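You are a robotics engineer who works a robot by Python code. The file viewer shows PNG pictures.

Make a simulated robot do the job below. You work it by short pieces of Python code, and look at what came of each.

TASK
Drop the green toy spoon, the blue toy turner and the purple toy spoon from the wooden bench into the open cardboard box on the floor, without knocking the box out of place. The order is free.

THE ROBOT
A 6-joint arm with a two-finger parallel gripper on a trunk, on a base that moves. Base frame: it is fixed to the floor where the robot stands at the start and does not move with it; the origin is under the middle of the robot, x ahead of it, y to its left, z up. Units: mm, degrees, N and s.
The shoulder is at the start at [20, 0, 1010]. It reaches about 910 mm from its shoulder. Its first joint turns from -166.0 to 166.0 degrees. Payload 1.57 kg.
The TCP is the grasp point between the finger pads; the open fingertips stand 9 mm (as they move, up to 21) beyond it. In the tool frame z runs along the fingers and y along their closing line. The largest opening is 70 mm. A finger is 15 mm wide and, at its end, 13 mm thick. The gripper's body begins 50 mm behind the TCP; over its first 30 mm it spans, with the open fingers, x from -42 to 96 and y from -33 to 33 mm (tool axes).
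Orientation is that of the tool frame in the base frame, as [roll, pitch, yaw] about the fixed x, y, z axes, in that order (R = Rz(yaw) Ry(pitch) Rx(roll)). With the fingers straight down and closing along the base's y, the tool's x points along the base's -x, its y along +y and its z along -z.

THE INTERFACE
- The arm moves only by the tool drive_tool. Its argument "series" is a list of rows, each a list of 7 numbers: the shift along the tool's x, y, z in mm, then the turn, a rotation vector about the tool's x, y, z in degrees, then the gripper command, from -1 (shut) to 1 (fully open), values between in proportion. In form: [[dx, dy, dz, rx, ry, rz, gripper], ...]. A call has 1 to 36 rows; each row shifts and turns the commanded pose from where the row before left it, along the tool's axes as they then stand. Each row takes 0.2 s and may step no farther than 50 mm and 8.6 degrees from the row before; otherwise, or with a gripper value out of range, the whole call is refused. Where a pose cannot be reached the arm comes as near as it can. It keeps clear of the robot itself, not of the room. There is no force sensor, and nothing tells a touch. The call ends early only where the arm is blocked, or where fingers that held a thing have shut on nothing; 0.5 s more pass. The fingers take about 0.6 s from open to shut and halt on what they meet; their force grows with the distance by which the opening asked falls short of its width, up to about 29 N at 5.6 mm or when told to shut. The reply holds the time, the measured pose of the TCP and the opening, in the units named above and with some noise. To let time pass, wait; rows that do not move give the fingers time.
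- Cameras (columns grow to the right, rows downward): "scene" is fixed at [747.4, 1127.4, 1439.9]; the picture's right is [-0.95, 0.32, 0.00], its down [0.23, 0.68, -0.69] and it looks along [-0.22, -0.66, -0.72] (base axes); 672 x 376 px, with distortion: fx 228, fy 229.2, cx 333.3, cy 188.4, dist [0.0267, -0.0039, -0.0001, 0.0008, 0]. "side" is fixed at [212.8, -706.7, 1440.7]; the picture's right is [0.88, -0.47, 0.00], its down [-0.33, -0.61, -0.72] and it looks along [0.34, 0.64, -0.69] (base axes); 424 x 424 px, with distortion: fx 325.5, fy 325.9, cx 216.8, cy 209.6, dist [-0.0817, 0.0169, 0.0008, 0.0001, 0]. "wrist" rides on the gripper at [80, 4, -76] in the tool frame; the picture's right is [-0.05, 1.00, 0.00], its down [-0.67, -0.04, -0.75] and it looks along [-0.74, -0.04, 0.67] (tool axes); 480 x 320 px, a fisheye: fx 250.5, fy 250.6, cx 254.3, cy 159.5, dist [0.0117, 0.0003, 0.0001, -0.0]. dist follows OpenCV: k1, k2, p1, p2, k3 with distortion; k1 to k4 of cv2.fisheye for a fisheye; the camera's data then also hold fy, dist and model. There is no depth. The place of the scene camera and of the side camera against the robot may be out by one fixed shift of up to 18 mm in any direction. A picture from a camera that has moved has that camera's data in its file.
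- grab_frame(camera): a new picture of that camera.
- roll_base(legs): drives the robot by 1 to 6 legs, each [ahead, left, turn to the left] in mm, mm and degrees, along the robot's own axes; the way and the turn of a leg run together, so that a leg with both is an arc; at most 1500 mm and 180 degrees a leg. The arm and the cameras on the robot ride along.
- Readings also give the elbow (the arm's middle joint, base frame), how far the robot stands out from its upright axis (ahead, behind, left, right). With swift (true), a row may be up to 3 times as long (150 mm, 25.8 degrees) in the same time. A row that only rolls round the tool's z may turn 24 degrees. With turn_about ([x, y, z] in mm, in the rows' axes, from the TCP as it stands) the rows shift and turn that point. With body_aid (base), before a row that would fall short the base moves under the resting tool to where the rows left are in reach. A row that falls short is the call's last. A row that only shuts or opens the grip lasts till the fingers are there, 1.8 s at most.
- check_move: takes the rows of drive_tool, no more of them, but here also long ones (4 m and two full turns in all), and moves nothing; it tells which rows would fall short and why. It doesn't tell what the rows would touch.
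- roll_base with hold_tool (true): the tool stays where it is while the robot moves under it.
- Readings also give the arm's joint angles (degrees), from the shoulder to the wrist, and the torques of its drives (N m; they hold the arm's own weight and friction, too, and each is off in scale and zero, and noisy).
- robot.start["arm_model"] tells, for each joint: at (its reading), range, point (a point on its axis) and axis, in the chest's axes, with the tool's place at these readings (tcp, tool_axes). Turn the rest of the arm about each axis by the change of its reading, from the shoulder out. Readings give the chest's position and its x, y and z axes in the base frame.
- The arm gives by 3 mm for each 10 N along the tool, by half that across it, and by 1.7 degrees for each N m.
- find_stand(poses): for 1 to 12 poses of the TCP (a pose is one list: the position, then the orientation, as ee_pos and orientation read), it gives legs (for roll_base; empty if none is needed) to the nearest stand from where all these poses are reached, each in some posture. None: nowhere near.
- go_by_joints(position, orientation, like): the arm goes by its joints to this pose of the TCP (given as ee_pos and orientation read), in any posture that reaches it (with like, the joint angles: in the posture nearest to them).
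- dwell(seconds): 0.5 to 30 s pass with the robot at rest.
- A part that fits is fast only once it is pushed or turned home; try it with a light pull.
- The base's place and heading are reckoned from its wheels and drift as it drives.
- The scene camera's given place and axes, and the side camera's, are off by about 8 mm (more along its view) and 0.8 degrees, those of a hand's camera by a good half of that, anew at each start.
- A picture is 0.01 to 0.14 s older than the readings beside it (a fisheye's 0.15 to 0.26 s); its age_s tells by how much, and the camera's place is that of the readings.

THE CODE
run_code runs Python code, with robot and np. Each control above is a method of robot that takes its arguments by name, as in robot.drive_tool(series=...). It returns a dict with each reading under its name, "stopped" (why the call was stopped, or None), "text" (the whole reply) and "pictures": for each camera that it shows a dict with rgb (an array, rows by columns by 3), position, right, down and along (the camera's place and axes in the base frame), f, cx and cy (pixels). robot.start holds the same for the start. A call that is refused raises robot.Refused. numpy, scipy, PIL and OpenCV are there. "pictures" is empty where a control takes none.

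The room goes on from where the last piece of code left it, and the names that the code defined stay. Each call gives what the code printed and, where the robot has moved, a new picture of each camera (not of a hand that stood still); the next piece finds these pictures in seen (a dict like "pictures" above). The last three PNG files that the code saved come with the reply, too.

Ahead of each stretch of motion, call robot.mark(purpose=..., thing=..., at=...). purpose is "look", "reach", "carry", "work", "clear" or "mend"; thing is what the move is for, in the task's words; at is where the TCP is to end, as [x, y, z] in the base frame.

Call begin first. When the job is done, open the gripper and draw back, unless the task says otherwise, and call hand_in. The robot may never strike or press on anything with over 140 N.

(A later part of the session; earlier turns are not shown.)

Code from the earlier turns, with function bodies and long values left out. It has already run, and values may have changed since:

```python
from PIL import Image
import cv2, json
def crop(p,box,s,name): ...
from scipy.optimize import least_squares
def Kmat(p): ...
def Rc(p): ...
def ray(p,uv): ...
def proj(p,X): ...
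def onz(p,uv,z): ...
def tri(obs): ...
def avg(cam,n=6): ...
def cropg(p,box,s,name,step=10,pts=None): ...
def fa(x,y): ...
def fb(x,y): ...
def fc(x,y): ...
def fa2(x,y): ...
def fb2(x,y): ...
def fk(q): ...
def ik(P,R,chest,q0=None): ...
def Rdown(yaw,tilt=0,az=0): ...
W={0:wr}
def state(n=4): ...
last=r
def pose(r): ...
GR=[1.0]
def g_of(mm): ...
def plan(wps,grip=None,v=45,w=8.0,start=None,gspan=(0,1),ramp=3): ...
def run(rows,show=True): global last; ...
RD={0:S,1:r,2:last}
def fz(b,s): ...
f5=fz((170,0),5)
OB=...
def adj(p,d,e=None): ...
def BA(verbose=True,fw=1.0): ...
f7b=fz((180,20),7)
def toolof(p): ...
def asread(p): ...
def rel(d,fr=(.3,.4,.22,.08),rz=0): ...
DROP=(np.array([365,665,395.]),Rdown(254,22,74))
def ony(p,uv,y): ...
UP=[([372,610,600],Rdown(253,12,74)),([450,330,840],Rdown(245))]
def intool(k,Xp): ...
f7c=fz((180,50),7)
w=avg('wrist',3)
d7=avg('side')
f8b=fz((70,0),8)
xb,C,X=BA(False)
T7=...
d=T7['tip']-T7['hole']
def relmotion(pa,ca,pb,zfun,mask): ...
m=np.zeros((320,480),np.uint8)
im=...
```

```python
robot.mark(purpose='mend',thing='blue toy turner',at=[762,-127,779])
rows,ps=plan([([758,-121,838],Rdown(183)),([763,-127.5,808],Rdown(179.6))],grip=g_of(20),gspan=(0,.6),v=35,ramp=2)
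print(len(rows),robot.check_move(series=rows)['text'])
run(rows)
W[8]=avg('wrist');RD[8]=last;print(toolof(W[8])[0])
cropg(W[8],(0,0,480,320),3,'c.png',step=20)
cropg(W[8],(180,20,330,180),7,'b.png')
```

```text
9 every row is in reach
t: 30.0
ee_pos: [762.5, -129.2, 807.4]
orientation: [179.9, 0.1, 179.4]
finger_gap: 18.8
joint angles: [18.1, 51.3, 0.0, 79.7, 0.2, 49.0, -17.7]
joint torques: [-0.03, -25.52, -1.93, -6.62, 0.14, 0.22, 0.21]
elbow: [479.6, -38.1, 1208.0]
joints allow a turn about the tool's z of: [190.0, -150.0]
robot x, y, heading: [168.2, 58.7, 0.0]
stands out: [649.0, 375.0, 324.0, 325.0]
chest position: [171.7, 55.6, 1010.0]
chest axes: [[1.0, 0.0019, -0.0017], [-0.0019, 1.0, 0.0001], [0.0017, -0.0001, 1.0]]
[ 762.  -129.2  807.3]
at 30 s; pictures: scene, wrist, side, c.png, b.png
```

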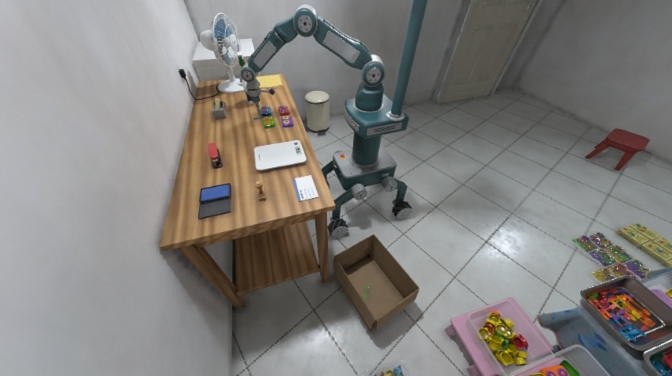

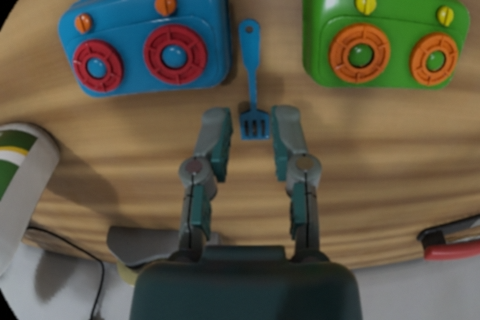

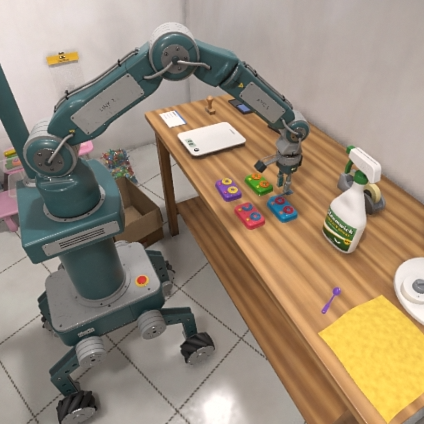

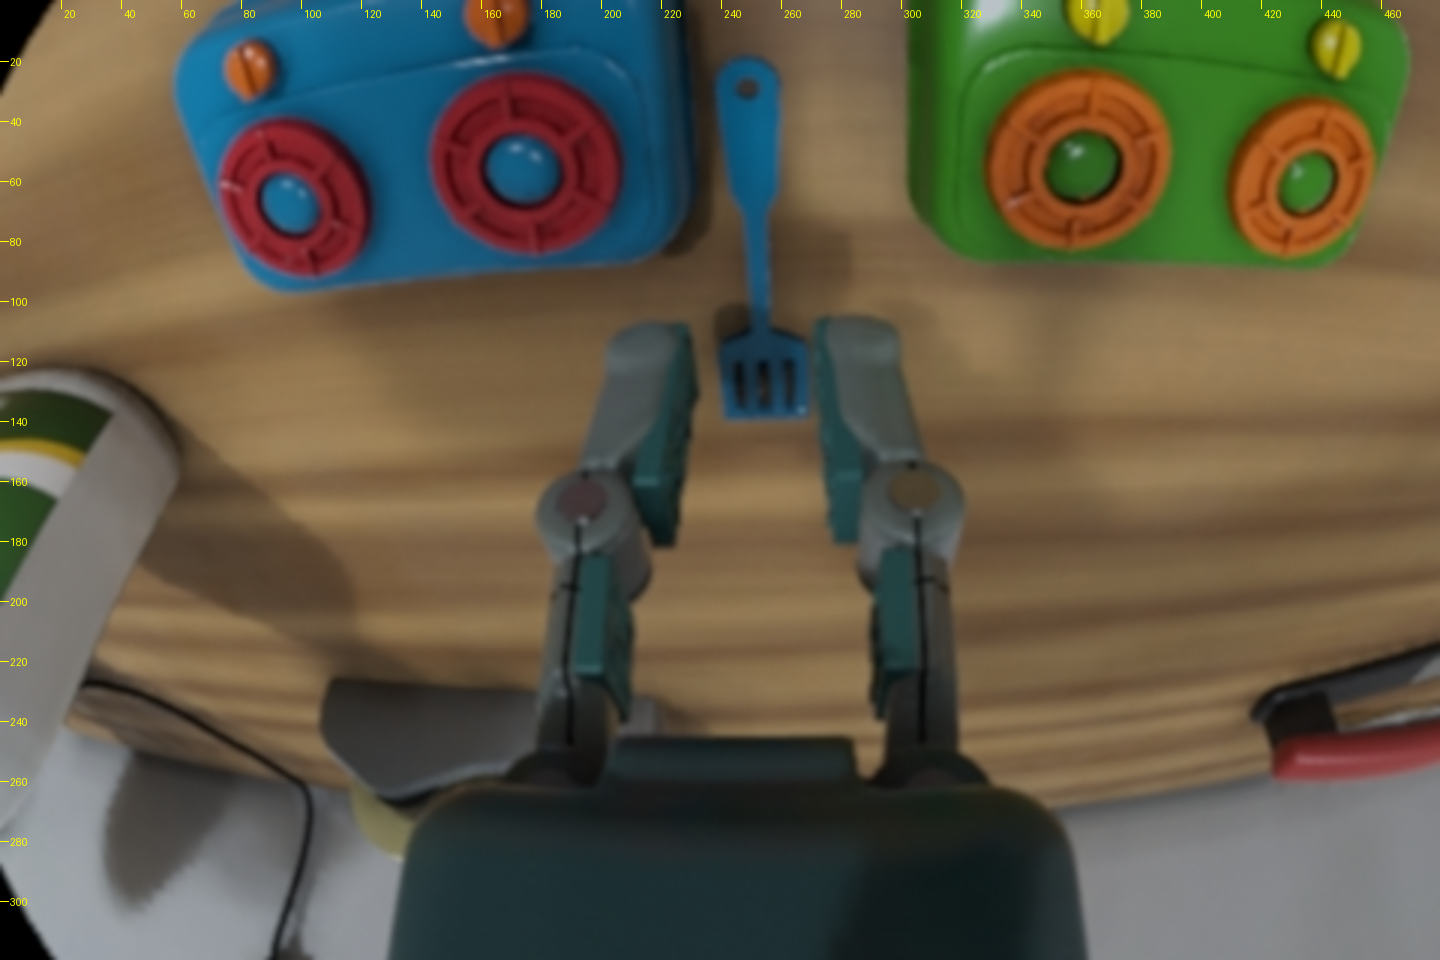

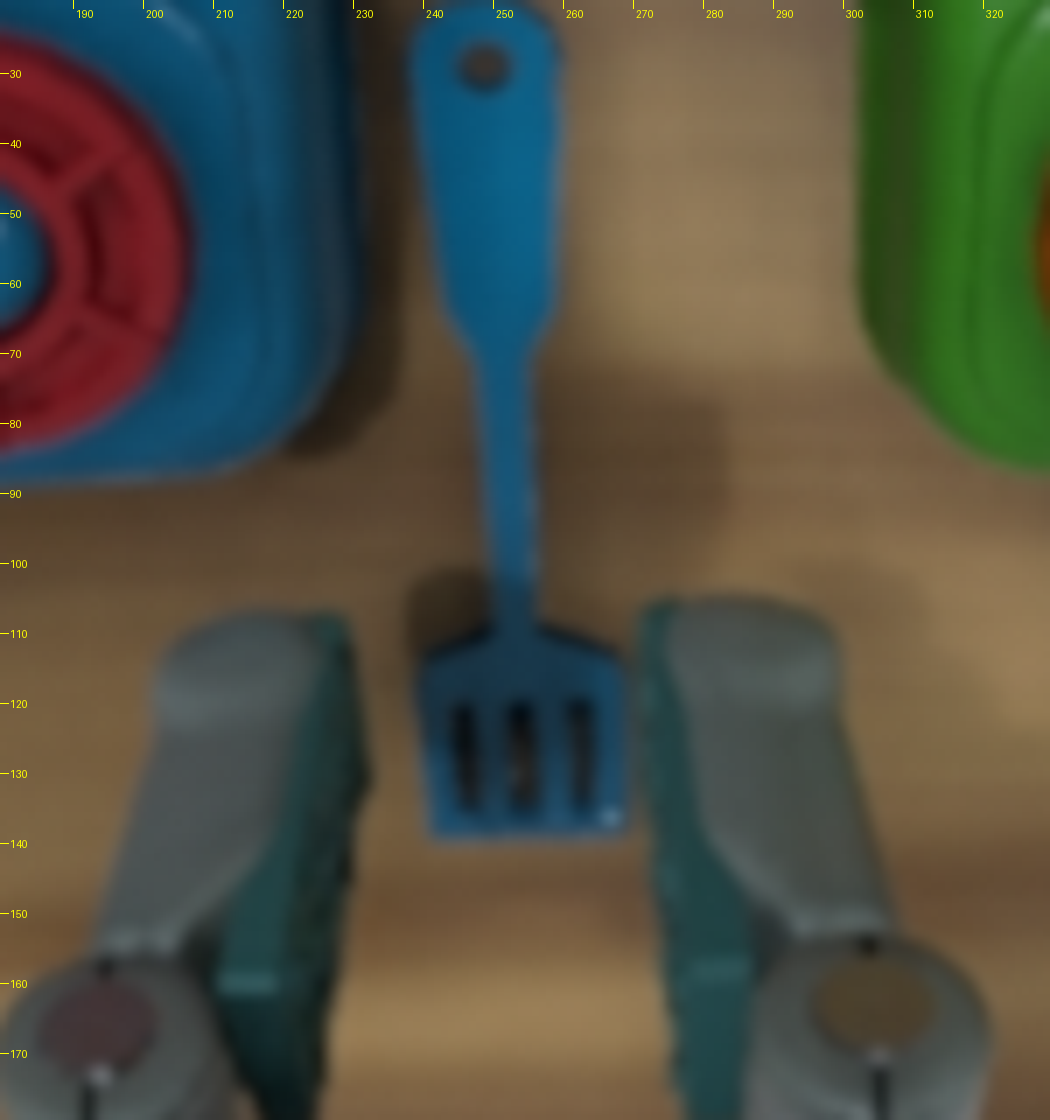

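```python
OB['gknob'][8]=fc(1337,47);OB['gring2'][8]=fc(1080,161);OB['gring'][8]=fc(1304,179);OB['bring'][8]=fc(525,165);OB['bknob'][8]=fc(496,14)
OB['thole']={7:f8b(782,145),8:f7b(484,67)}
OB['tsh']={7:f8b(640,318),8:f7b(502,350)}
OB['tneck']={7:f8b(505,492),8:f7b(516,638)}
OB['ttipl']={7:f8b(340,596),8:f7b(431,839)};OB['ttipr']={7:f8b(470,688),8:f7b(628,837)}
xb,C,X=BA(False)
print(xb[22:76].reshape(-1,6)[5:])
for n in ('thole','tsh','tneck','ttipl','ttipr'): print(n,X[n],intool(8,X[n]))
print('prev grip',X['bhole'],intool(6,X['bhole'])-[0,0,2.2],'green',intool(4,X['hole']))
for z in (770,774): print('stove edge',[intool(8,onz(C[8],f7b(*u),z)) for u in [(10,485),(200,477),(300,430)]])
print(np.linalg.norm((X['ttipl']+X['ttipr'])/2-X['thole']),np.linalg.norm(X['btip']-X['bhole']))
```

```text
wrist [1.71, 0.92, 1.33, -0.42, -0.09, -0.43] sd [15.9  8.  11.9  0.3 -0.3  0.2] sc [ 0.3  5.3  8.  -0.3  0.  -0.6] tips [ 8.8 20.8  1. ] table 763.9 +- 1.6
[[  0.5  -0.4   0.1  -0.   -0.   -0.1]
 [ -0.6   0.4  -0.    0.    0.    0. ]
 [ 13.3 -18.   -0.2  -0.1  -0.1  -0.8]
 [ -0.3   0.5   0.4   0.1   0.    0. ]]
thole [ 724.6 -127.6  761.1] [37.1  0.7 46.6]
tsh [ 740.1 -127.1  776. ] [21.6  1.3 31.8]
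tneck [ 757.  -127.1  786.6] [ 4.7  1.5 21.2]
ttipl [ 801.2 -138.2  760.2] [-39.6  -9.2  47.5]
ttipr [ 795.2 -119.1  767.1] [-33.4   9.8  40.6]
prev grip [ 784.9 -205.3  761.1] [13.6 -0.9 17.6] green [-12.   -0.2  17.2]
stove edge [array([  9.8, -37.5,  37.7]), array([  9.1, -22.4,  37.7]), array([ 12.6, -14.2,  37.7])]
stove edge [array([ 12.3, -35.9,  33.7]), array([ 11.5, -21.4,  33.7]), array([ 14.9, -13.5,  33.7])]
73.66020848118632 75.85701838630477
at 30 s; pictures: none, as the robot has not moved
```

```python
for n in ('tsh','tneck','ttipl','ttipr'): OB.pop(n)
zh=X['bhole'][2]
for dz in (-1,0,1):
    Q={n:intool(8,onz(C[8],f7b(*uv),X[m][2]+dz)) for n,(uv,m) in dict(hole=((484,67),'bhole'),sh=((502,350),'bsh'),neck=((516,638),'bneck'),tip=((530,838),'btip')).items()}
    print(dz,Q,np.linalg.norm(Q['tip']-Q['hole']))
print(np.linalg.norm(X['btip']-X['bhole']))
for n in ('gknob','gring2','gring','bring','bknob'): print(n,X[n],{k:np.round(proj(C[k],X[n])-uv,1).tolist() for k,uv in OB[n].items()})
```

```text
-1 {'hole': array([36.7,  0.7, 47.7]), 'sh': array([13.5,  0.7, 47.1]), 'neck': array([-14.8,   0.3,  46.7]), 'tip': array([-39.9,   0.4,  47.5])} 76.59781355634433
0 {'hole': array([37.1,  0.7, 46.7]), 'sh': array([14. ,  0.7, 46.1]), 'neck': array([-14.1,   0.4,  45.7]), 'tip': array([-38.9,   0.4,  46.5])} 75.9756346154365
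1 {'hole': array([37.4,  0.8, 45.7]), 'sh': array([14.5,  0.8, 45.1]), 'neck': array([-13.3,   0.4,  44.8]), 'tip': array([-37.9,   0.5,  45.5])} 75.35345568869583
75.85701838630477
gknob [704.2 -33.  777.9] {1: [0.1, 0.3], 2: [0.1, -0.2], 'sd': [0.1, -0.0], 5: [0.0, 0.5], 6: [-0.3, -0.3], 7: [-0.5, -0.0], 8: [0.4, -0.3]}
gring2 [730.4 -75.9 777.8] {1: [0.1, -0.0], 5: [-0.2, -0.1], 'sd': [0.0, 0.2], 6: [0.2, 0.1], 7: [-0.0, -0.0], 8: [0.1, 0.1]}
gring [729.2 -32.1 778.2] {1: [0.2, 0.1], 2: [0.2, -0.3], 'sd': [0.1, 0.1], 'sc': [0.4, 0.6], 5: [0.1, 0.1], 6: [0.2, 0.1], 8: [-0.1, 0.2]}
bring [ 727.9 -161.9  777.2] {1: [0.3, -0.0], 5: [0.0, -0.0], 'sd': [0.1, 0.1], 6: [0.1, -0.1], 8: [0.0, 0.1]}
bknob [ 703.1 -161.   777. ] {1: [-0.2, 0.3], 5: [-0.0, -0.4], 'sd': [0.1, -0.2], 6: [-0.1, 0.2], 8: [0.1, -0.2]}
at 30 s; pictures: none, as the robot has not moved
```

```python
run(rel([-2.3,.5,30.2],fr=(.2,.35,.27,.13,.05)))
W[9]=avg('wrist');RD[9]=last;print(toolof(W[9])[0])
cropg(W[9],(0,0,480,320),3,'c.png',step=20)
cropg(W[9],(180,20,330,180),7,'b.png')
```

```text
t: 31.2
ee_pos: [765.6, -127.8, 780.8]
orientation: [180.0, 0.1, 179.6]
finger_gap: 18.8
joint angles: [17.9, 54.2, 0.0, 79.0, 0.1, 46.7, -17.5]
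joint torques: [-0.45, -20.52, -2.67, -6.0, 0.23, -0.1, 0.33]
elbow: [489.1, -39.6, 1191.0]
joints allow a turn about the tool's z of: [190.0, -150.0]
robot x, y, heading: [168.2, 58.7, 0.0]
stands out: [651.0, 375.0, 324.0, 325.0]
chest position: [171.5, 55.7, 1010.0]
chest axes: [[1.0, 0.0019, -0.0014], [-0.0019, 1.0, 0.0], [0.0014, 0.0, 1.0]]
[ 763.2 -127.2  780.5]
at 31 s; pictures: scene, wrist, side, c.png, b.png
```

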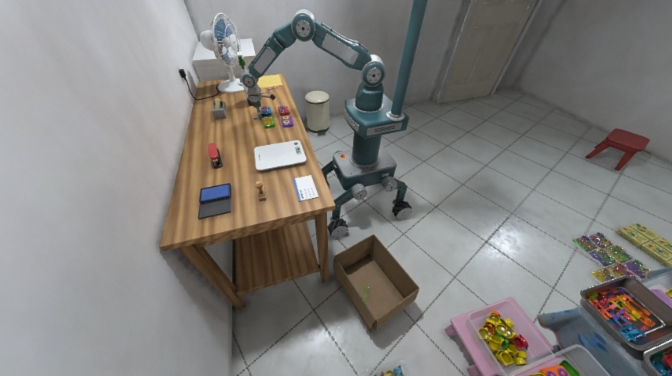

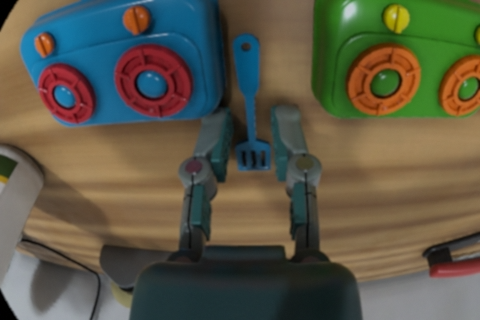

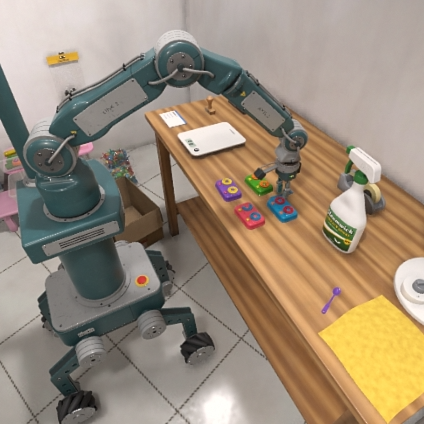

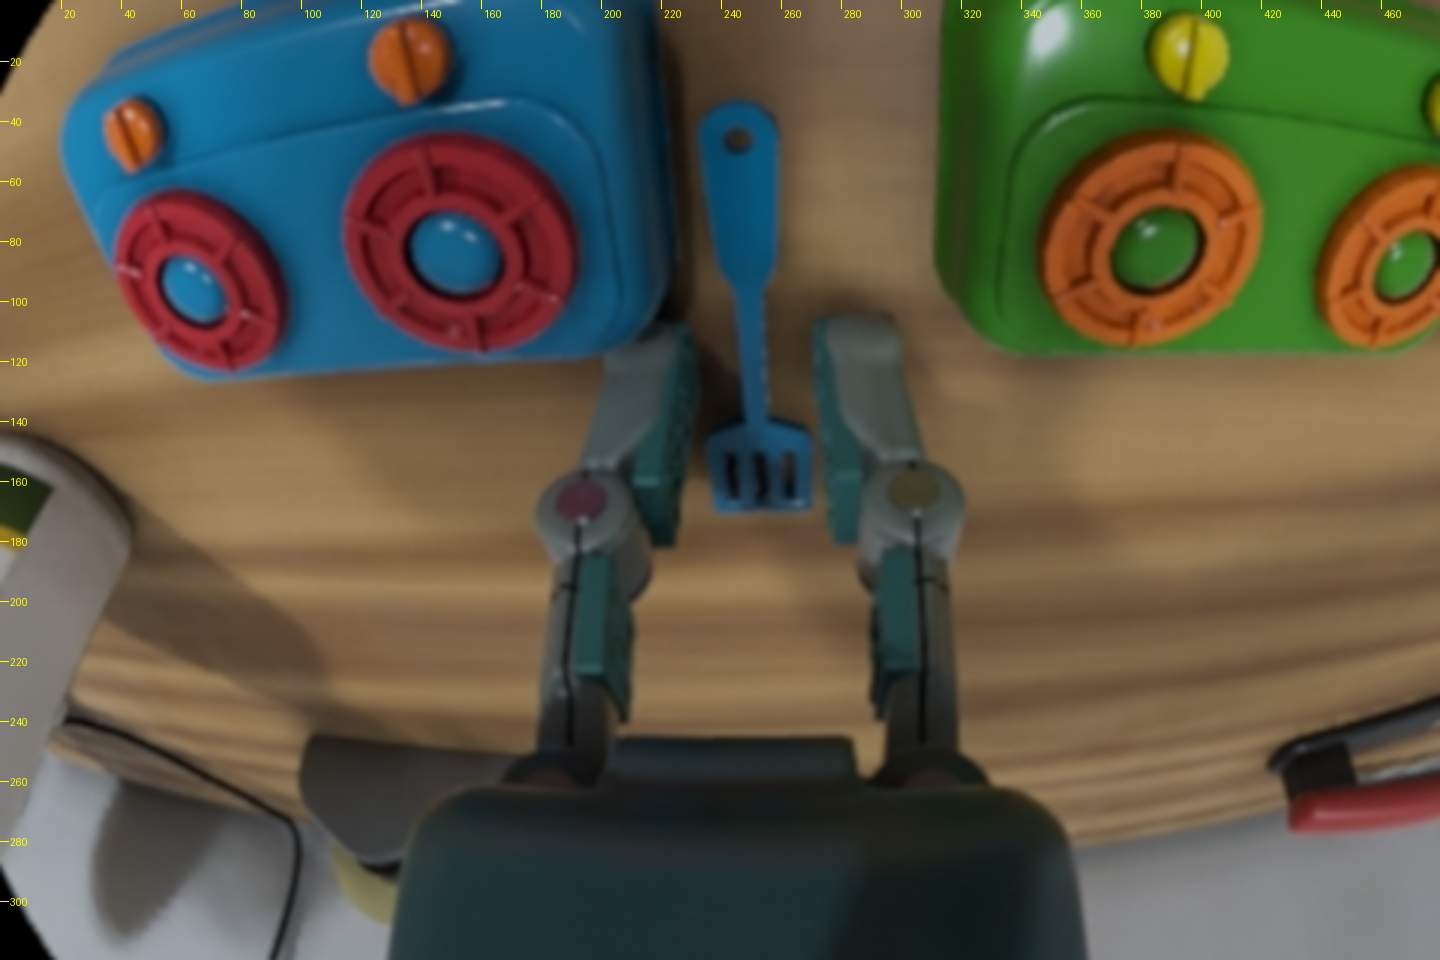

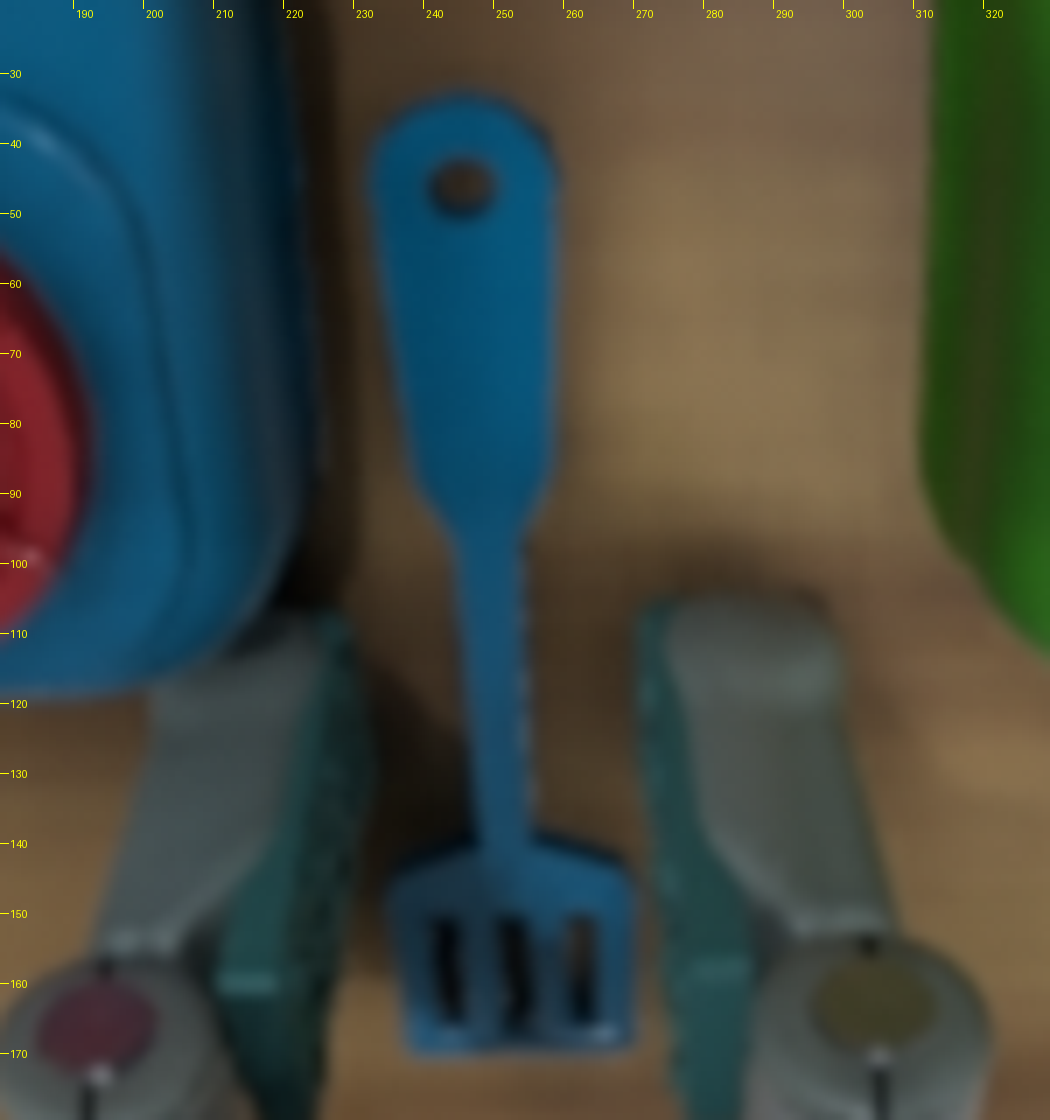

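```python
run([[0,0,-1.3,0,0,0,GR[0]],[0,0,0,0,0,0,-1]])
wg=avg('wrist',3);cropg(wg,(180,20,330,180),7,'b.png');print(toolof(wg)[0])
```

```text
t: 32.1
ee_pos: [765.6, -127.7, 780.7]
orientation: [180.0, 0.0, 179.6]
finger_gap: 7.3
joint angles: [17.9, 54.3, 0.0, 78.9, 0.1, 46.8, -17.5]
joint torques: [0.76, -22.91, -2.32, -6.09, 0.0, 0.13, 0.28]
elbow: [489.1, -39.6, 1191.0]
joints allow a turn about the tool's z of: [190.0, -150.0]
robot x, y, heading: [168.1, 58.7, 0.0]
stands out: [651.0, 375.0, 324.0, 325.0]
chest position: [171.5, 55.8, 1010.0]
chest axes: [[1.0, 0.0019, -0.0015], [-0.0019, 1.0, -0.0001], [0.0015, 0.0001, 1.0]]
[ 763.1 -127.   780.4]
at 32 s; pictures: scene, wrist, side, b.png
```

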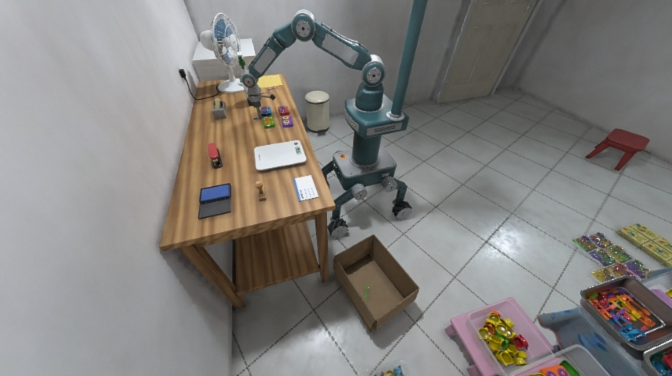

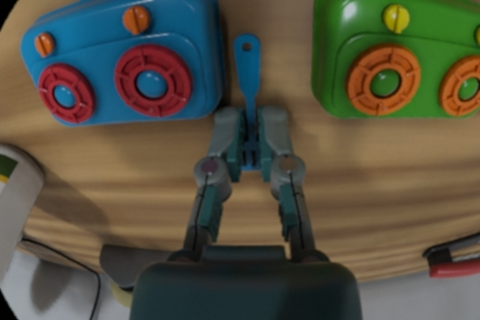

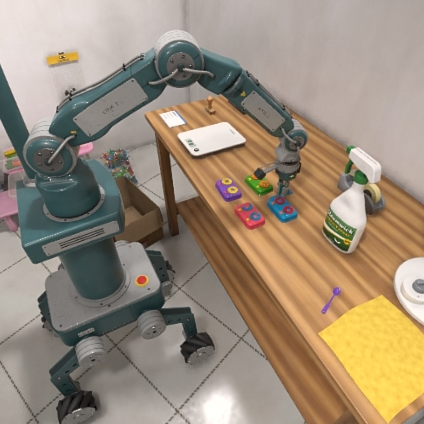

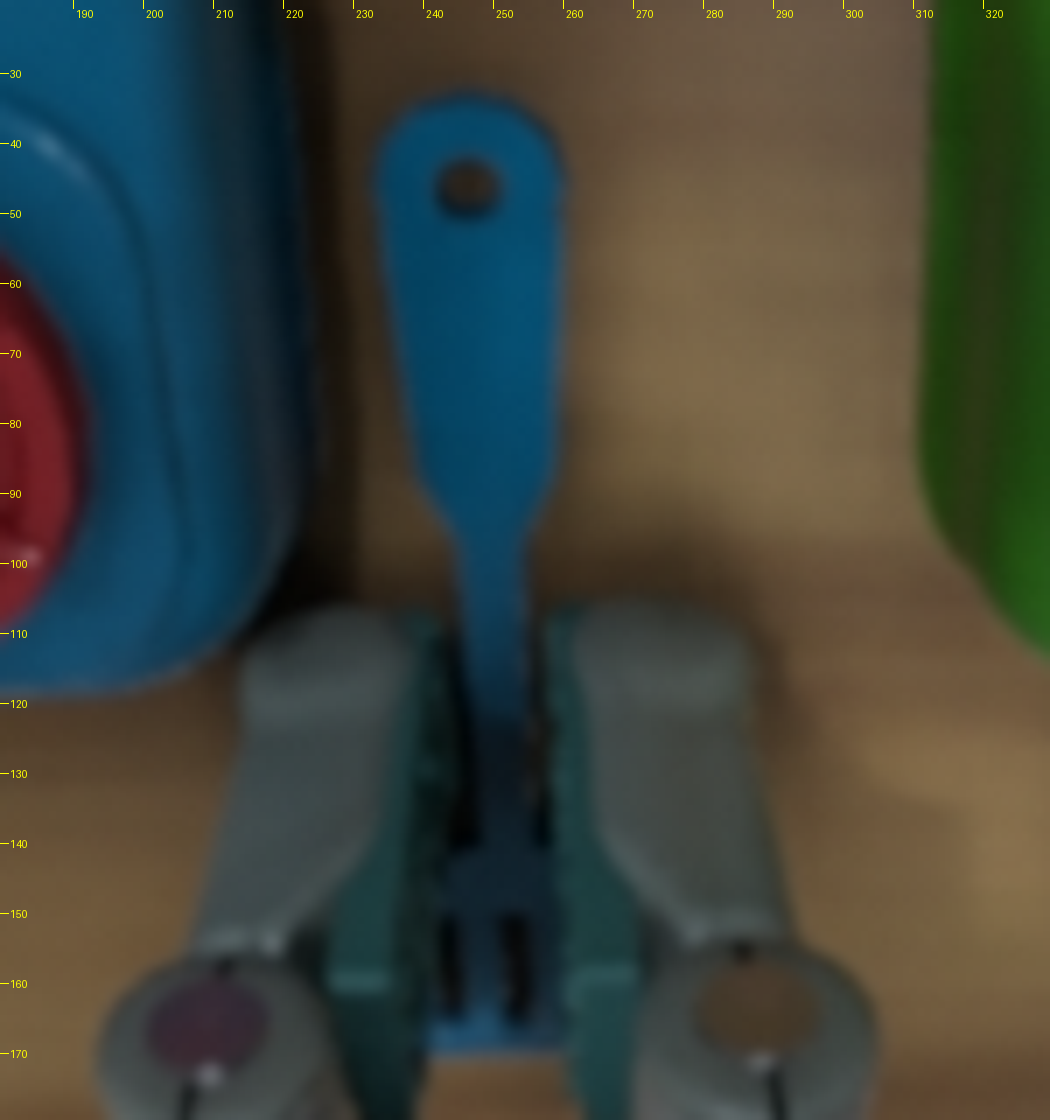

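```python
robot.mark(purpose='carry',thing='blue toy turner',at=DROP[0].tolist())
run(rel([0,0,-32],fr=(.08,.15,.25,.27,.18,.07)))
wl=avg('wrist',3);cropg(wl,(180,20,330,180),7,'b.png');print(toolof(wl)[0])
```

```text
t: 33.6
ee_pos: [765.0, -127.8, 811.5]
orientation: [180.0, 0.0, 179.6]
finger_gap: 7.3
joint angles: [17.9, 51.2, 0.0, 79.2, 0.0, 49.5, -17.4]
joint torques: [0.51, -24.82, -2.47, -6.88, 0.2, 0.38, 0.25]
elbow: [482.1, -35.4, 1205.8]
joints allow a turn about the tool's z of: [190.0, -150.0]
robot x, y, heading: [168.2, 58.7, 0.0]
stands out: [651.0, 375.0, 324.0, 325.0]
chest position: [171.7, 55.6, 1010.0]
chest axes: [[1.0, 0.0019, -0.0017], [-0.0019, 1.0, 0.0001], [0.0017, -0.0001, 1.0]]
[ 764.8 -128.   810.1]
at 34 s; pictures: scene, wrist, side, b.png
```

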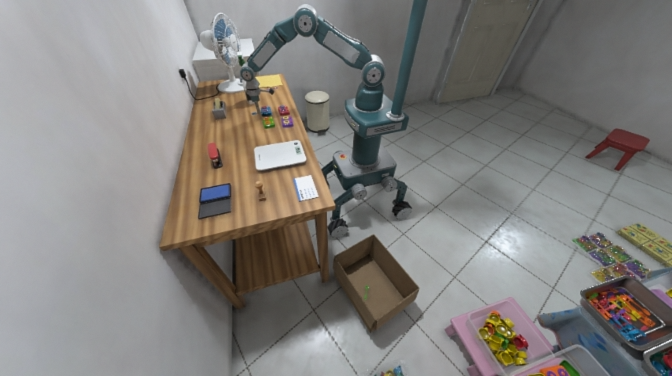

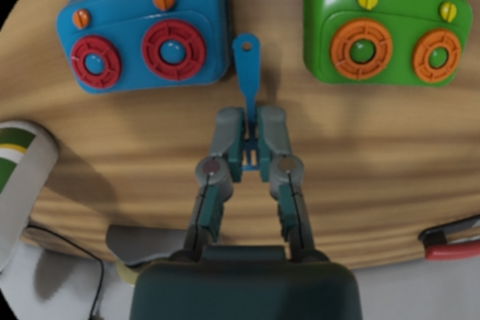

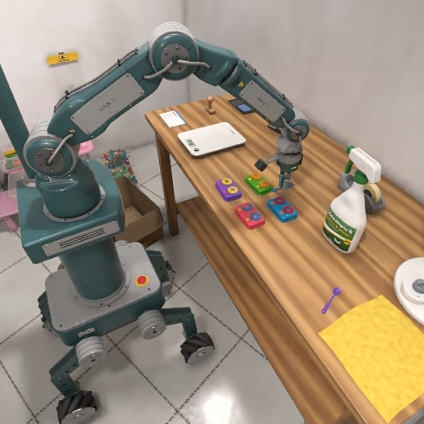

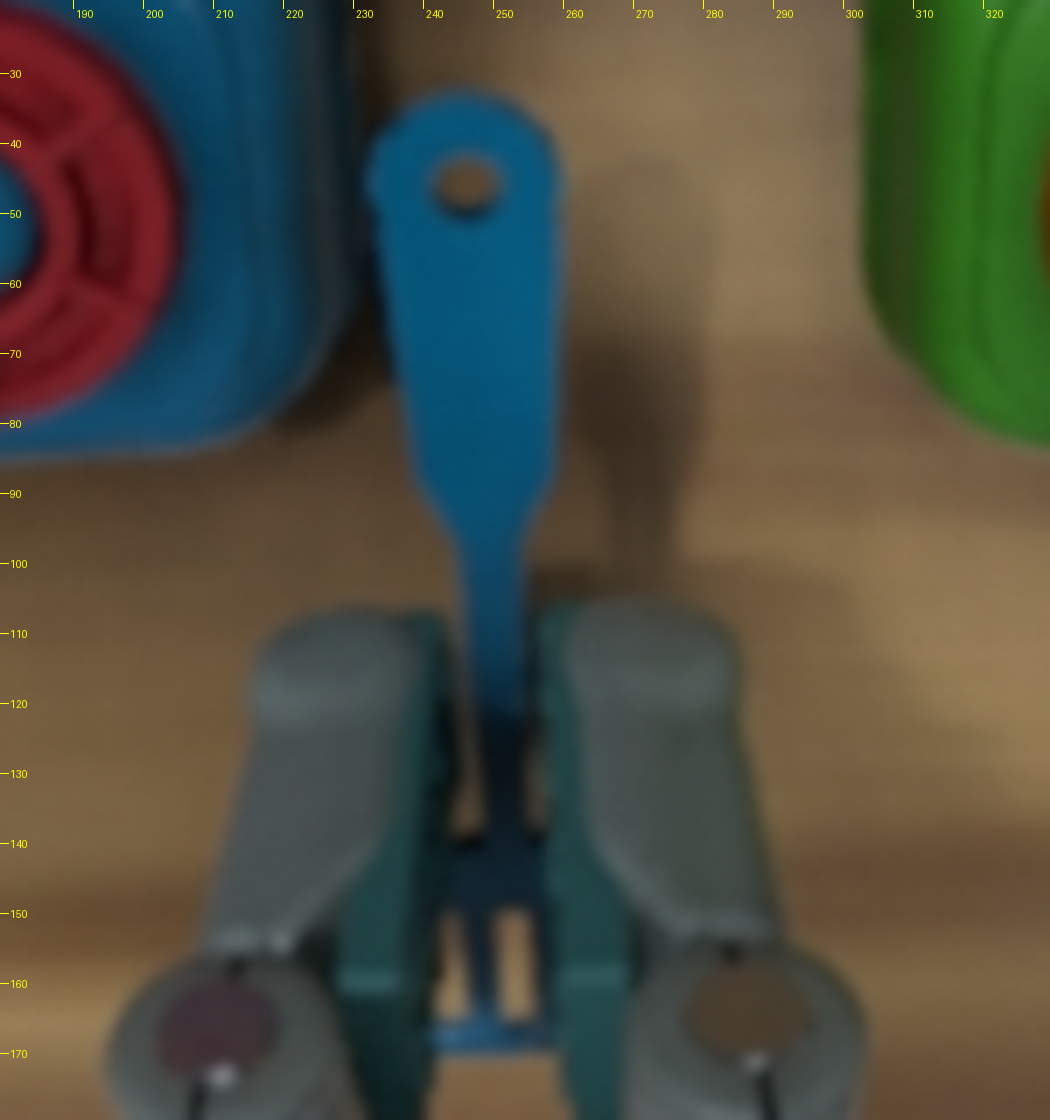

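```python
CORNER=([592,535,825],Rdown(232))
DOWN=[([470,615,805],Rdown(243,3,65)),([385,652,640],Rdown(251,10,72)),DROP]
rows,ps=plan([([725,20,835],Rdown(191)),CORNER],v=38,ramp=4)
print(len(rows),robot.check_move(series=rows)['text'])
run(rows)
wm=avg('wrist',3)
def side_by(ps_,name,b=(180,20,330,180),s=5):
    Image.fromarray(np.hstack([cv2.resize(p['rgb'][b[1]:b[3],b[0]:b[2]],None,fx=s,fy=s,interpolation=cv2.INTER_CUBIC) for p in ps_])).save(name)
side_by([wl,wm],'b.png')
```

```text
22 every row is in reach
t: 39.2
ee_pos: [590.5, 535.6, 826.6]
orientation: [-180.0, -0.1, -128.0]
finger_gap: 7.3
joint angles: [-49.8, 52.4, 0.0, 73.7, 0.0, 53.8, -2.1]
joint torques: [0.47, -25.71, -2.03, -7.61, 0.13, 0.3, 0.25]
elbow: [389.0, 295.8, 1202.5]
joints allow a turn about the tool's z of: [170.0, -170.0]
robot x, y, heading: [168.2, 58.7, 0.0]
stands out: [481.0, 376.0, 536.0, 325.0]
chest position: [171.4, 58.5, 1008.8]
chest axes: [[1.0, 0.0019, -0.0012], [-0.0019, 1.0, -0.0027], [0.0012, 0.0027, 1.0]]
at 39 s; pictures: scene, wrist, side, b.png
```

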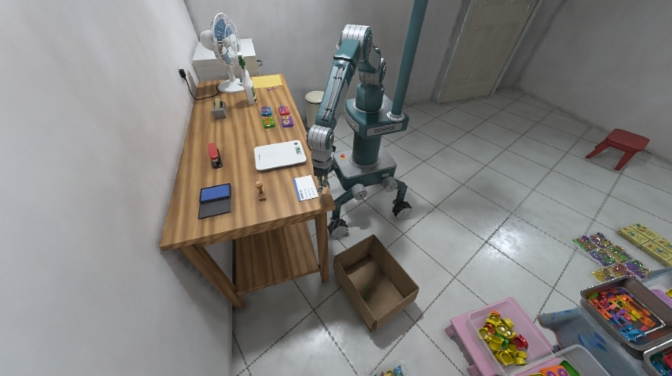

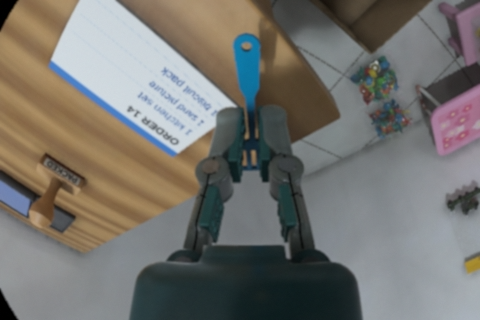

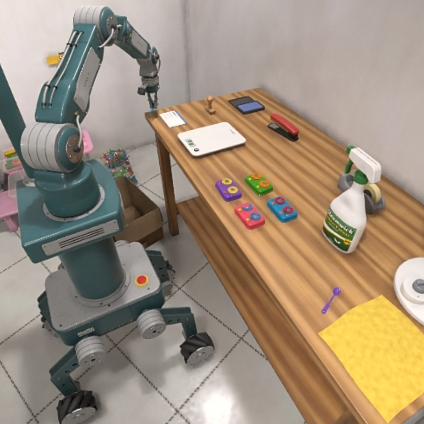

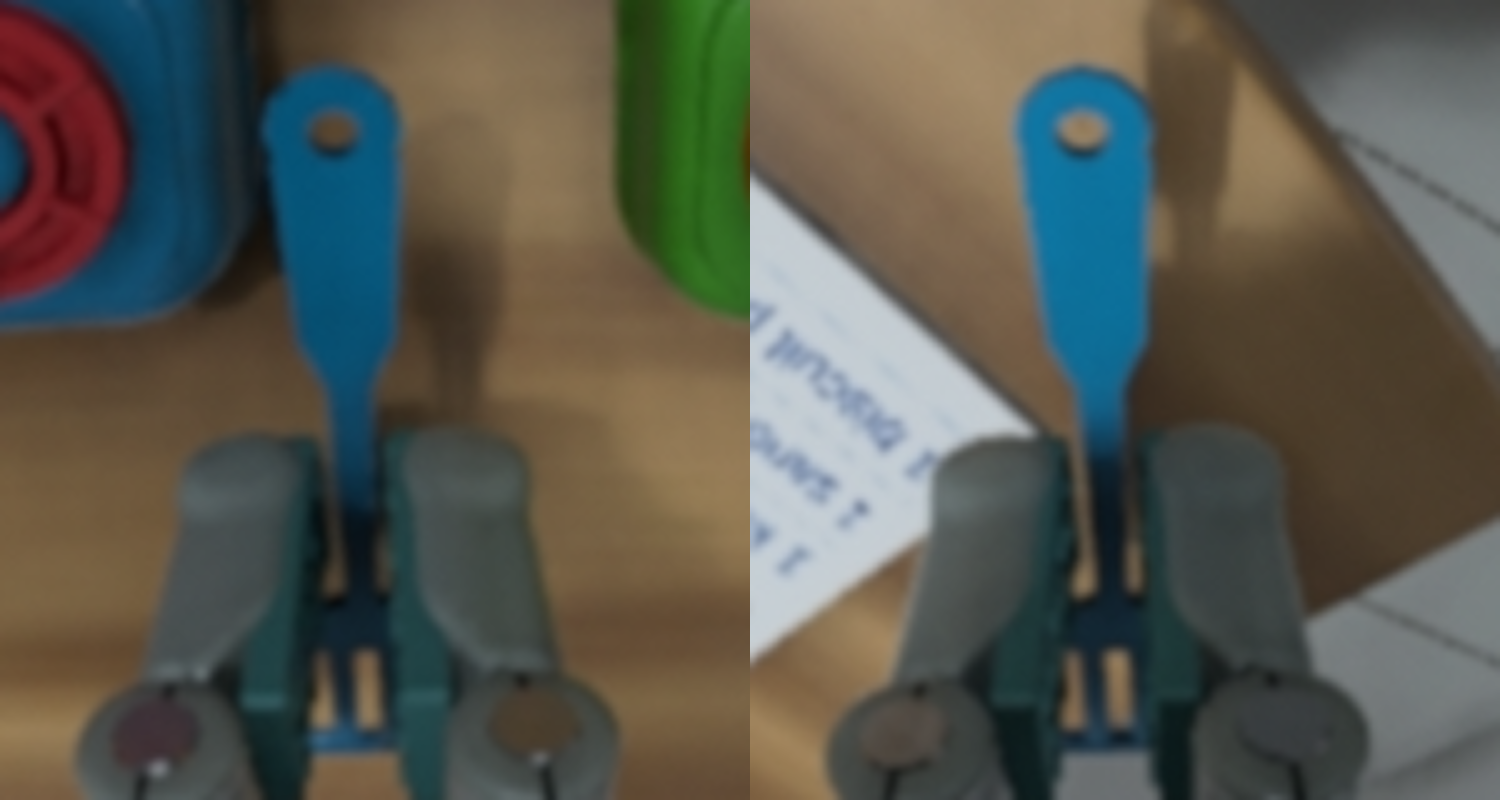

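```python
rows,ps=plan(DOWN,v=38,ramp=4)
print(len(rows),robot.check_move(series=rows)['text'])
run(rows)
if not last['stopped'] and last['finger_gap']>3 and np.linalg.norm(pose(last)[0]-DROP[0])<15:
    cropg(avg('wrist',2),(0,0,480,320),2,'b.png',step=40)
    robot.mark(purpose='clear',thing='blue toy turner',at=DROP[0].tolist())
    run([[0,0,0,0,0,0,g_of(26)]])
cropg(avg('scene'),(320,220,430,340),8,'a.png')
d_=avg('side');cropg(d_,(300,265,380,345),12,'c.png')
```

```text
20 every row is in reach
t: 43.7
ee_pos: [367.1, 664.6, 394.9]
orientation: [-180.0, 22.3, -106.2]
finger_gap: 7.3
joint angles: [-73.6, 110.0, 0.0, 36.0, 0.7, 11.5, -0.8]
joint torques: [0.14, -25.73, -2.22, -5.8, 0.07, -0.32, 0.3]
elbow: [283.9, 373.5, 850.4]
joints allow a turn about the tool's z of: [170.0, -170.0]
robot x, y, heading: [168.2, 58.7, 0.0]
stands out: [377.0, 377.0, 627.0, 324.0]
chest position: [169.3, 59.7, 1009.6]
chest axes: [[1.0, 0.0019, -0.0006], [-0.0019, 1.0, -0.0032], [0.0006, 0.0032, 1.0]]
t: 44.5
ee_pos: [367.1, 664.5, 394.8]
orientation: [179.9, 22.2, -106.0]
finger_gap: 26.0
joint angles: [-73.6, 110.1, 0.0, 35.9, 0.7, 11.7, -0.9]
joint torques: [0.33, -25.39, -2.27, -6.17, 0.2, -0.27, 0.21]
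elbow: [283.9, 373.5, 850.4]
joints allow a turn about the tool's z of: [170.0, -170.0]
robot x, y, heading: [168.2, 58.7, 0.0]
stands out: [377.0, 377.0, 629.0, 324.0]
chest position: [169.3, 59.7, 1009.6]
chest axes: [[1.0, 0.0019, -0.0006], [-0.0019, 1.0, -0.0032], [0.0006, 0.0032, 1.0]]
at 45 s; pictures: scene, wrist, side, b.png, a.png, c.png
```

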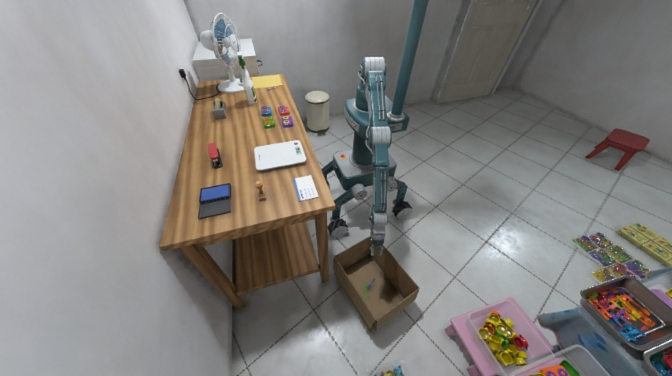

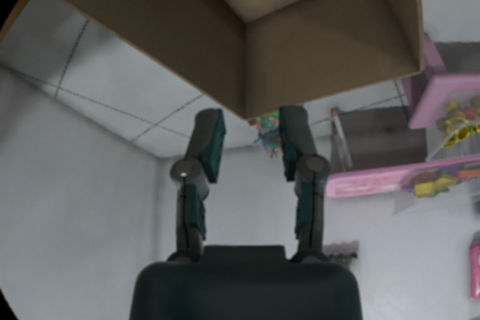

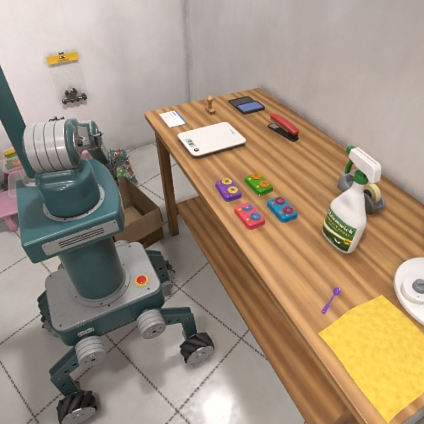

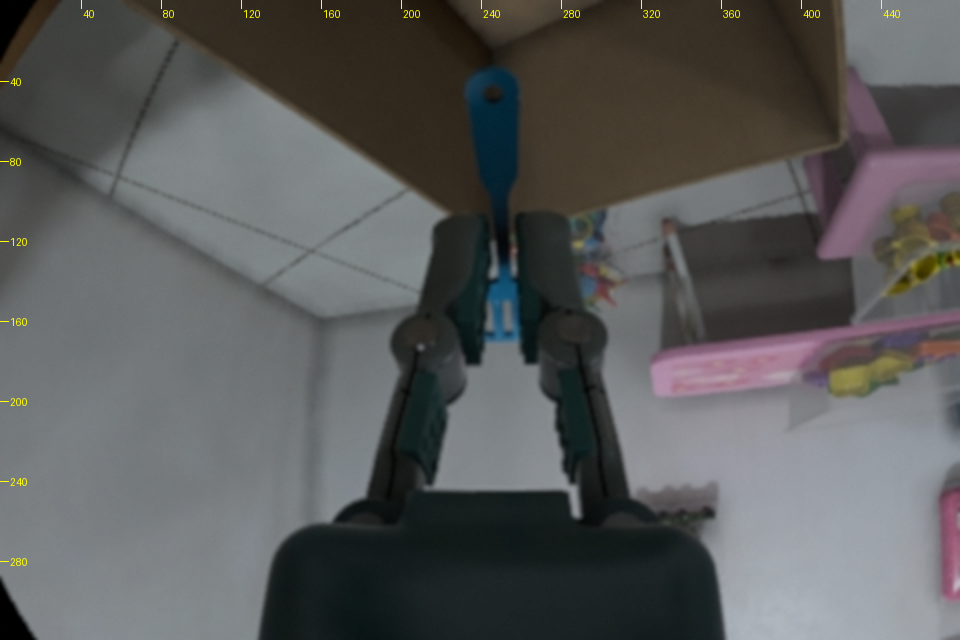

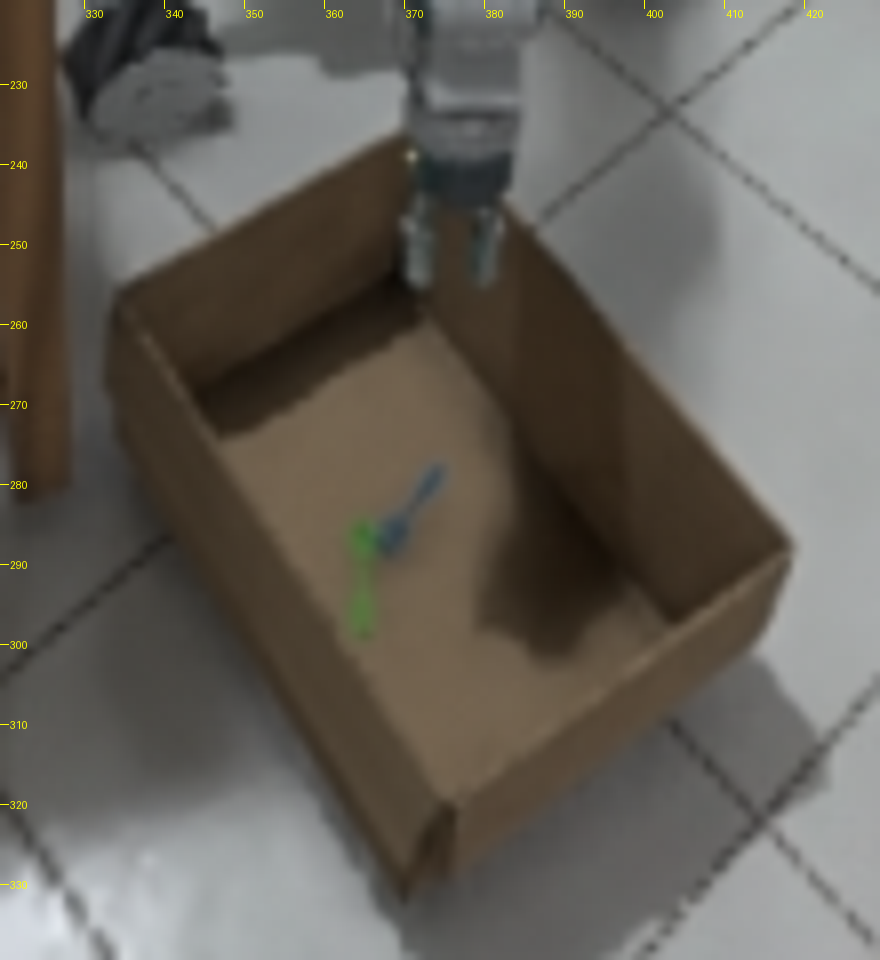

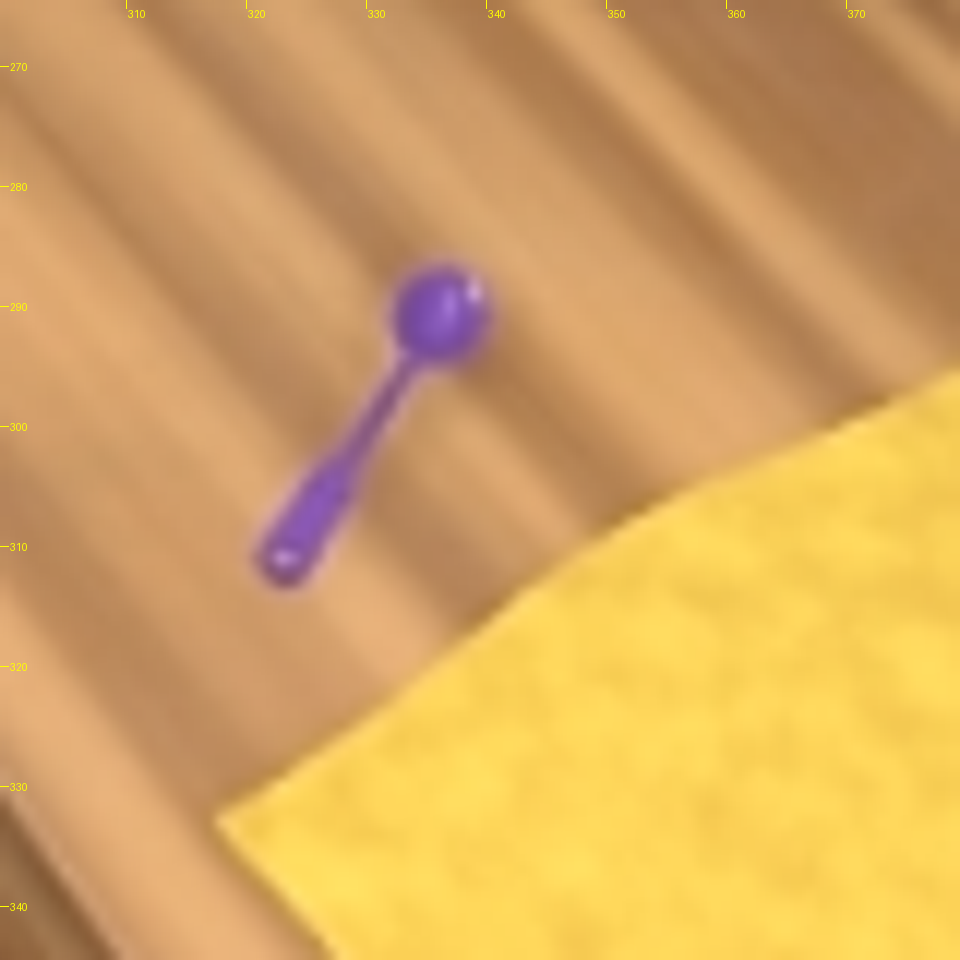

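```python
f12=fz((300,265),12)
Q={n:onz(C['sd'],f12(*uv),z) for n,(uv,z) in dict(hole=((285,558),761),sh=((352,453),762),neck=((412,358),763),bowl=((441,315),764),cl1=((520,595),760),cl2=((680,490),760)).items()}
print(Q)
d=Q['bowl']-Q['hole'];yawp=180+np.degrees(np.arctan2(d[1],d[0]));G=(Q['sh']+Q['neck'])/2;print(yawp,G)
print('fan hub',tri([(C['sc'],f5(322,205)),(C[0],fc(25,845))]))
rows,ps=plan([UP[0],([450,330,840],Rdown(243)),([560,-100,865],Rdown(220)),([G[0]-8,G[1]+35,852],Rdown(yawp+1)),([G[0],G[1],822],Rdown(yawp))])
print(len(rows),robot.check_move(series=rows)['text'])
```

```text
{'hole': array([ 608.4, -500.7,  761. ]), 'sh': array([ 634. , -490.1,  762. ]), 'neck': array([ 658. , -480.2,  763. ]), 'bowl': array([ 669.1, -475.9,  764. ]), 'cl1': array([ 642.8, -528.1,  760. ]), 'cl2': array([ 685.5, -526.7,  760. ])}
202.18617458613045 [ 646.  -485.1  762.5]
fan hub (array([ 805.8, -575.5, 1024.6]), [array([-0. ,  0.7]), array([-0.7,  0.8])])
35 every row is in reach
at 45 s; pictures: scene, wrist, side
```

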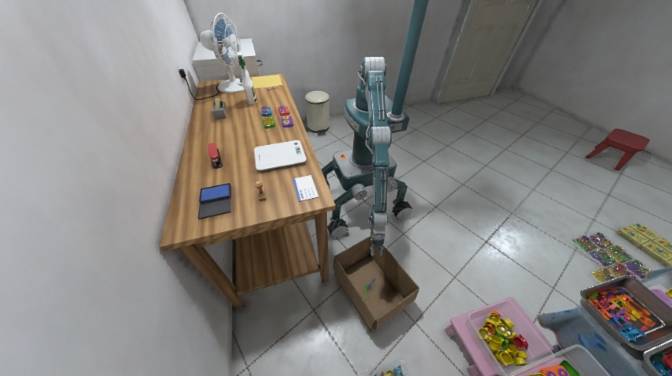

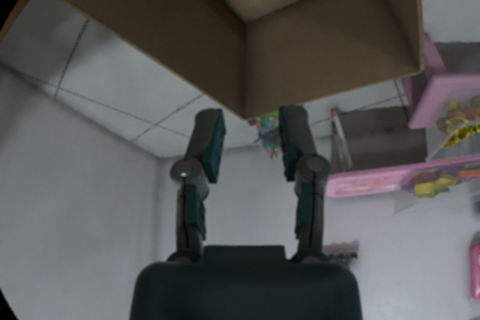

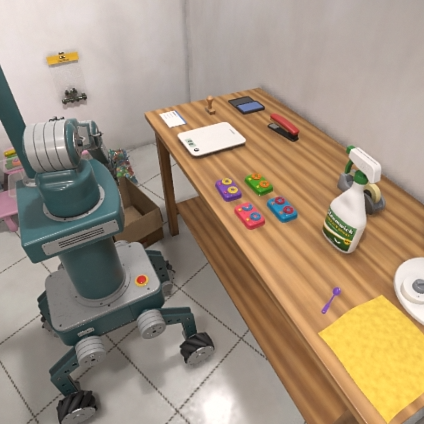

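```python
robot.mark(purpose='reach',thing='purple toy spoon',at=[646,-485,780])
run(rows)
W.pop(9);W[10]=avg('wrist');RD[10]=last;print(toolof(W[10])[0])
cropg(W[10],(0,0,480,320),3,'c.png',step=20)
cropg(W[10],(180,0,330,160),7,'b.png')
```

```text
t: 52.7
ee_pos: [644.2, -483.4, 822.7]
orientation: [179.9, -0.2, -157.7]
finger_gap: 26.0
joint angles: [49.9, 70.1, 0.0, 39.0, -0.2, 70.9, -72.0]
joint torques: [0.33, -29.39, -2.38, -8.57, 0.18, 0.27, 0.21]
elbow: [417.0, -211.8, 1100.0]
joints allow a turn about the tool's z of: [240.0, -100.0]
robot x, y, heading: [168.2, 58.7, 0.0]
stands out: [530.0, 376.0, 324.0, 595.0]
chest position: [171.0, 55.1, 1008.8]
chest axes: [[1.0, 0.0019, -0.0014], [-0.0019, 1.0, 0.0016], [0.0014, -0.0016, 1.0]]
[ 643.  -482.4  821.9]
at 53 s; pictures: scene, wrist, side, c.png, b.png
```

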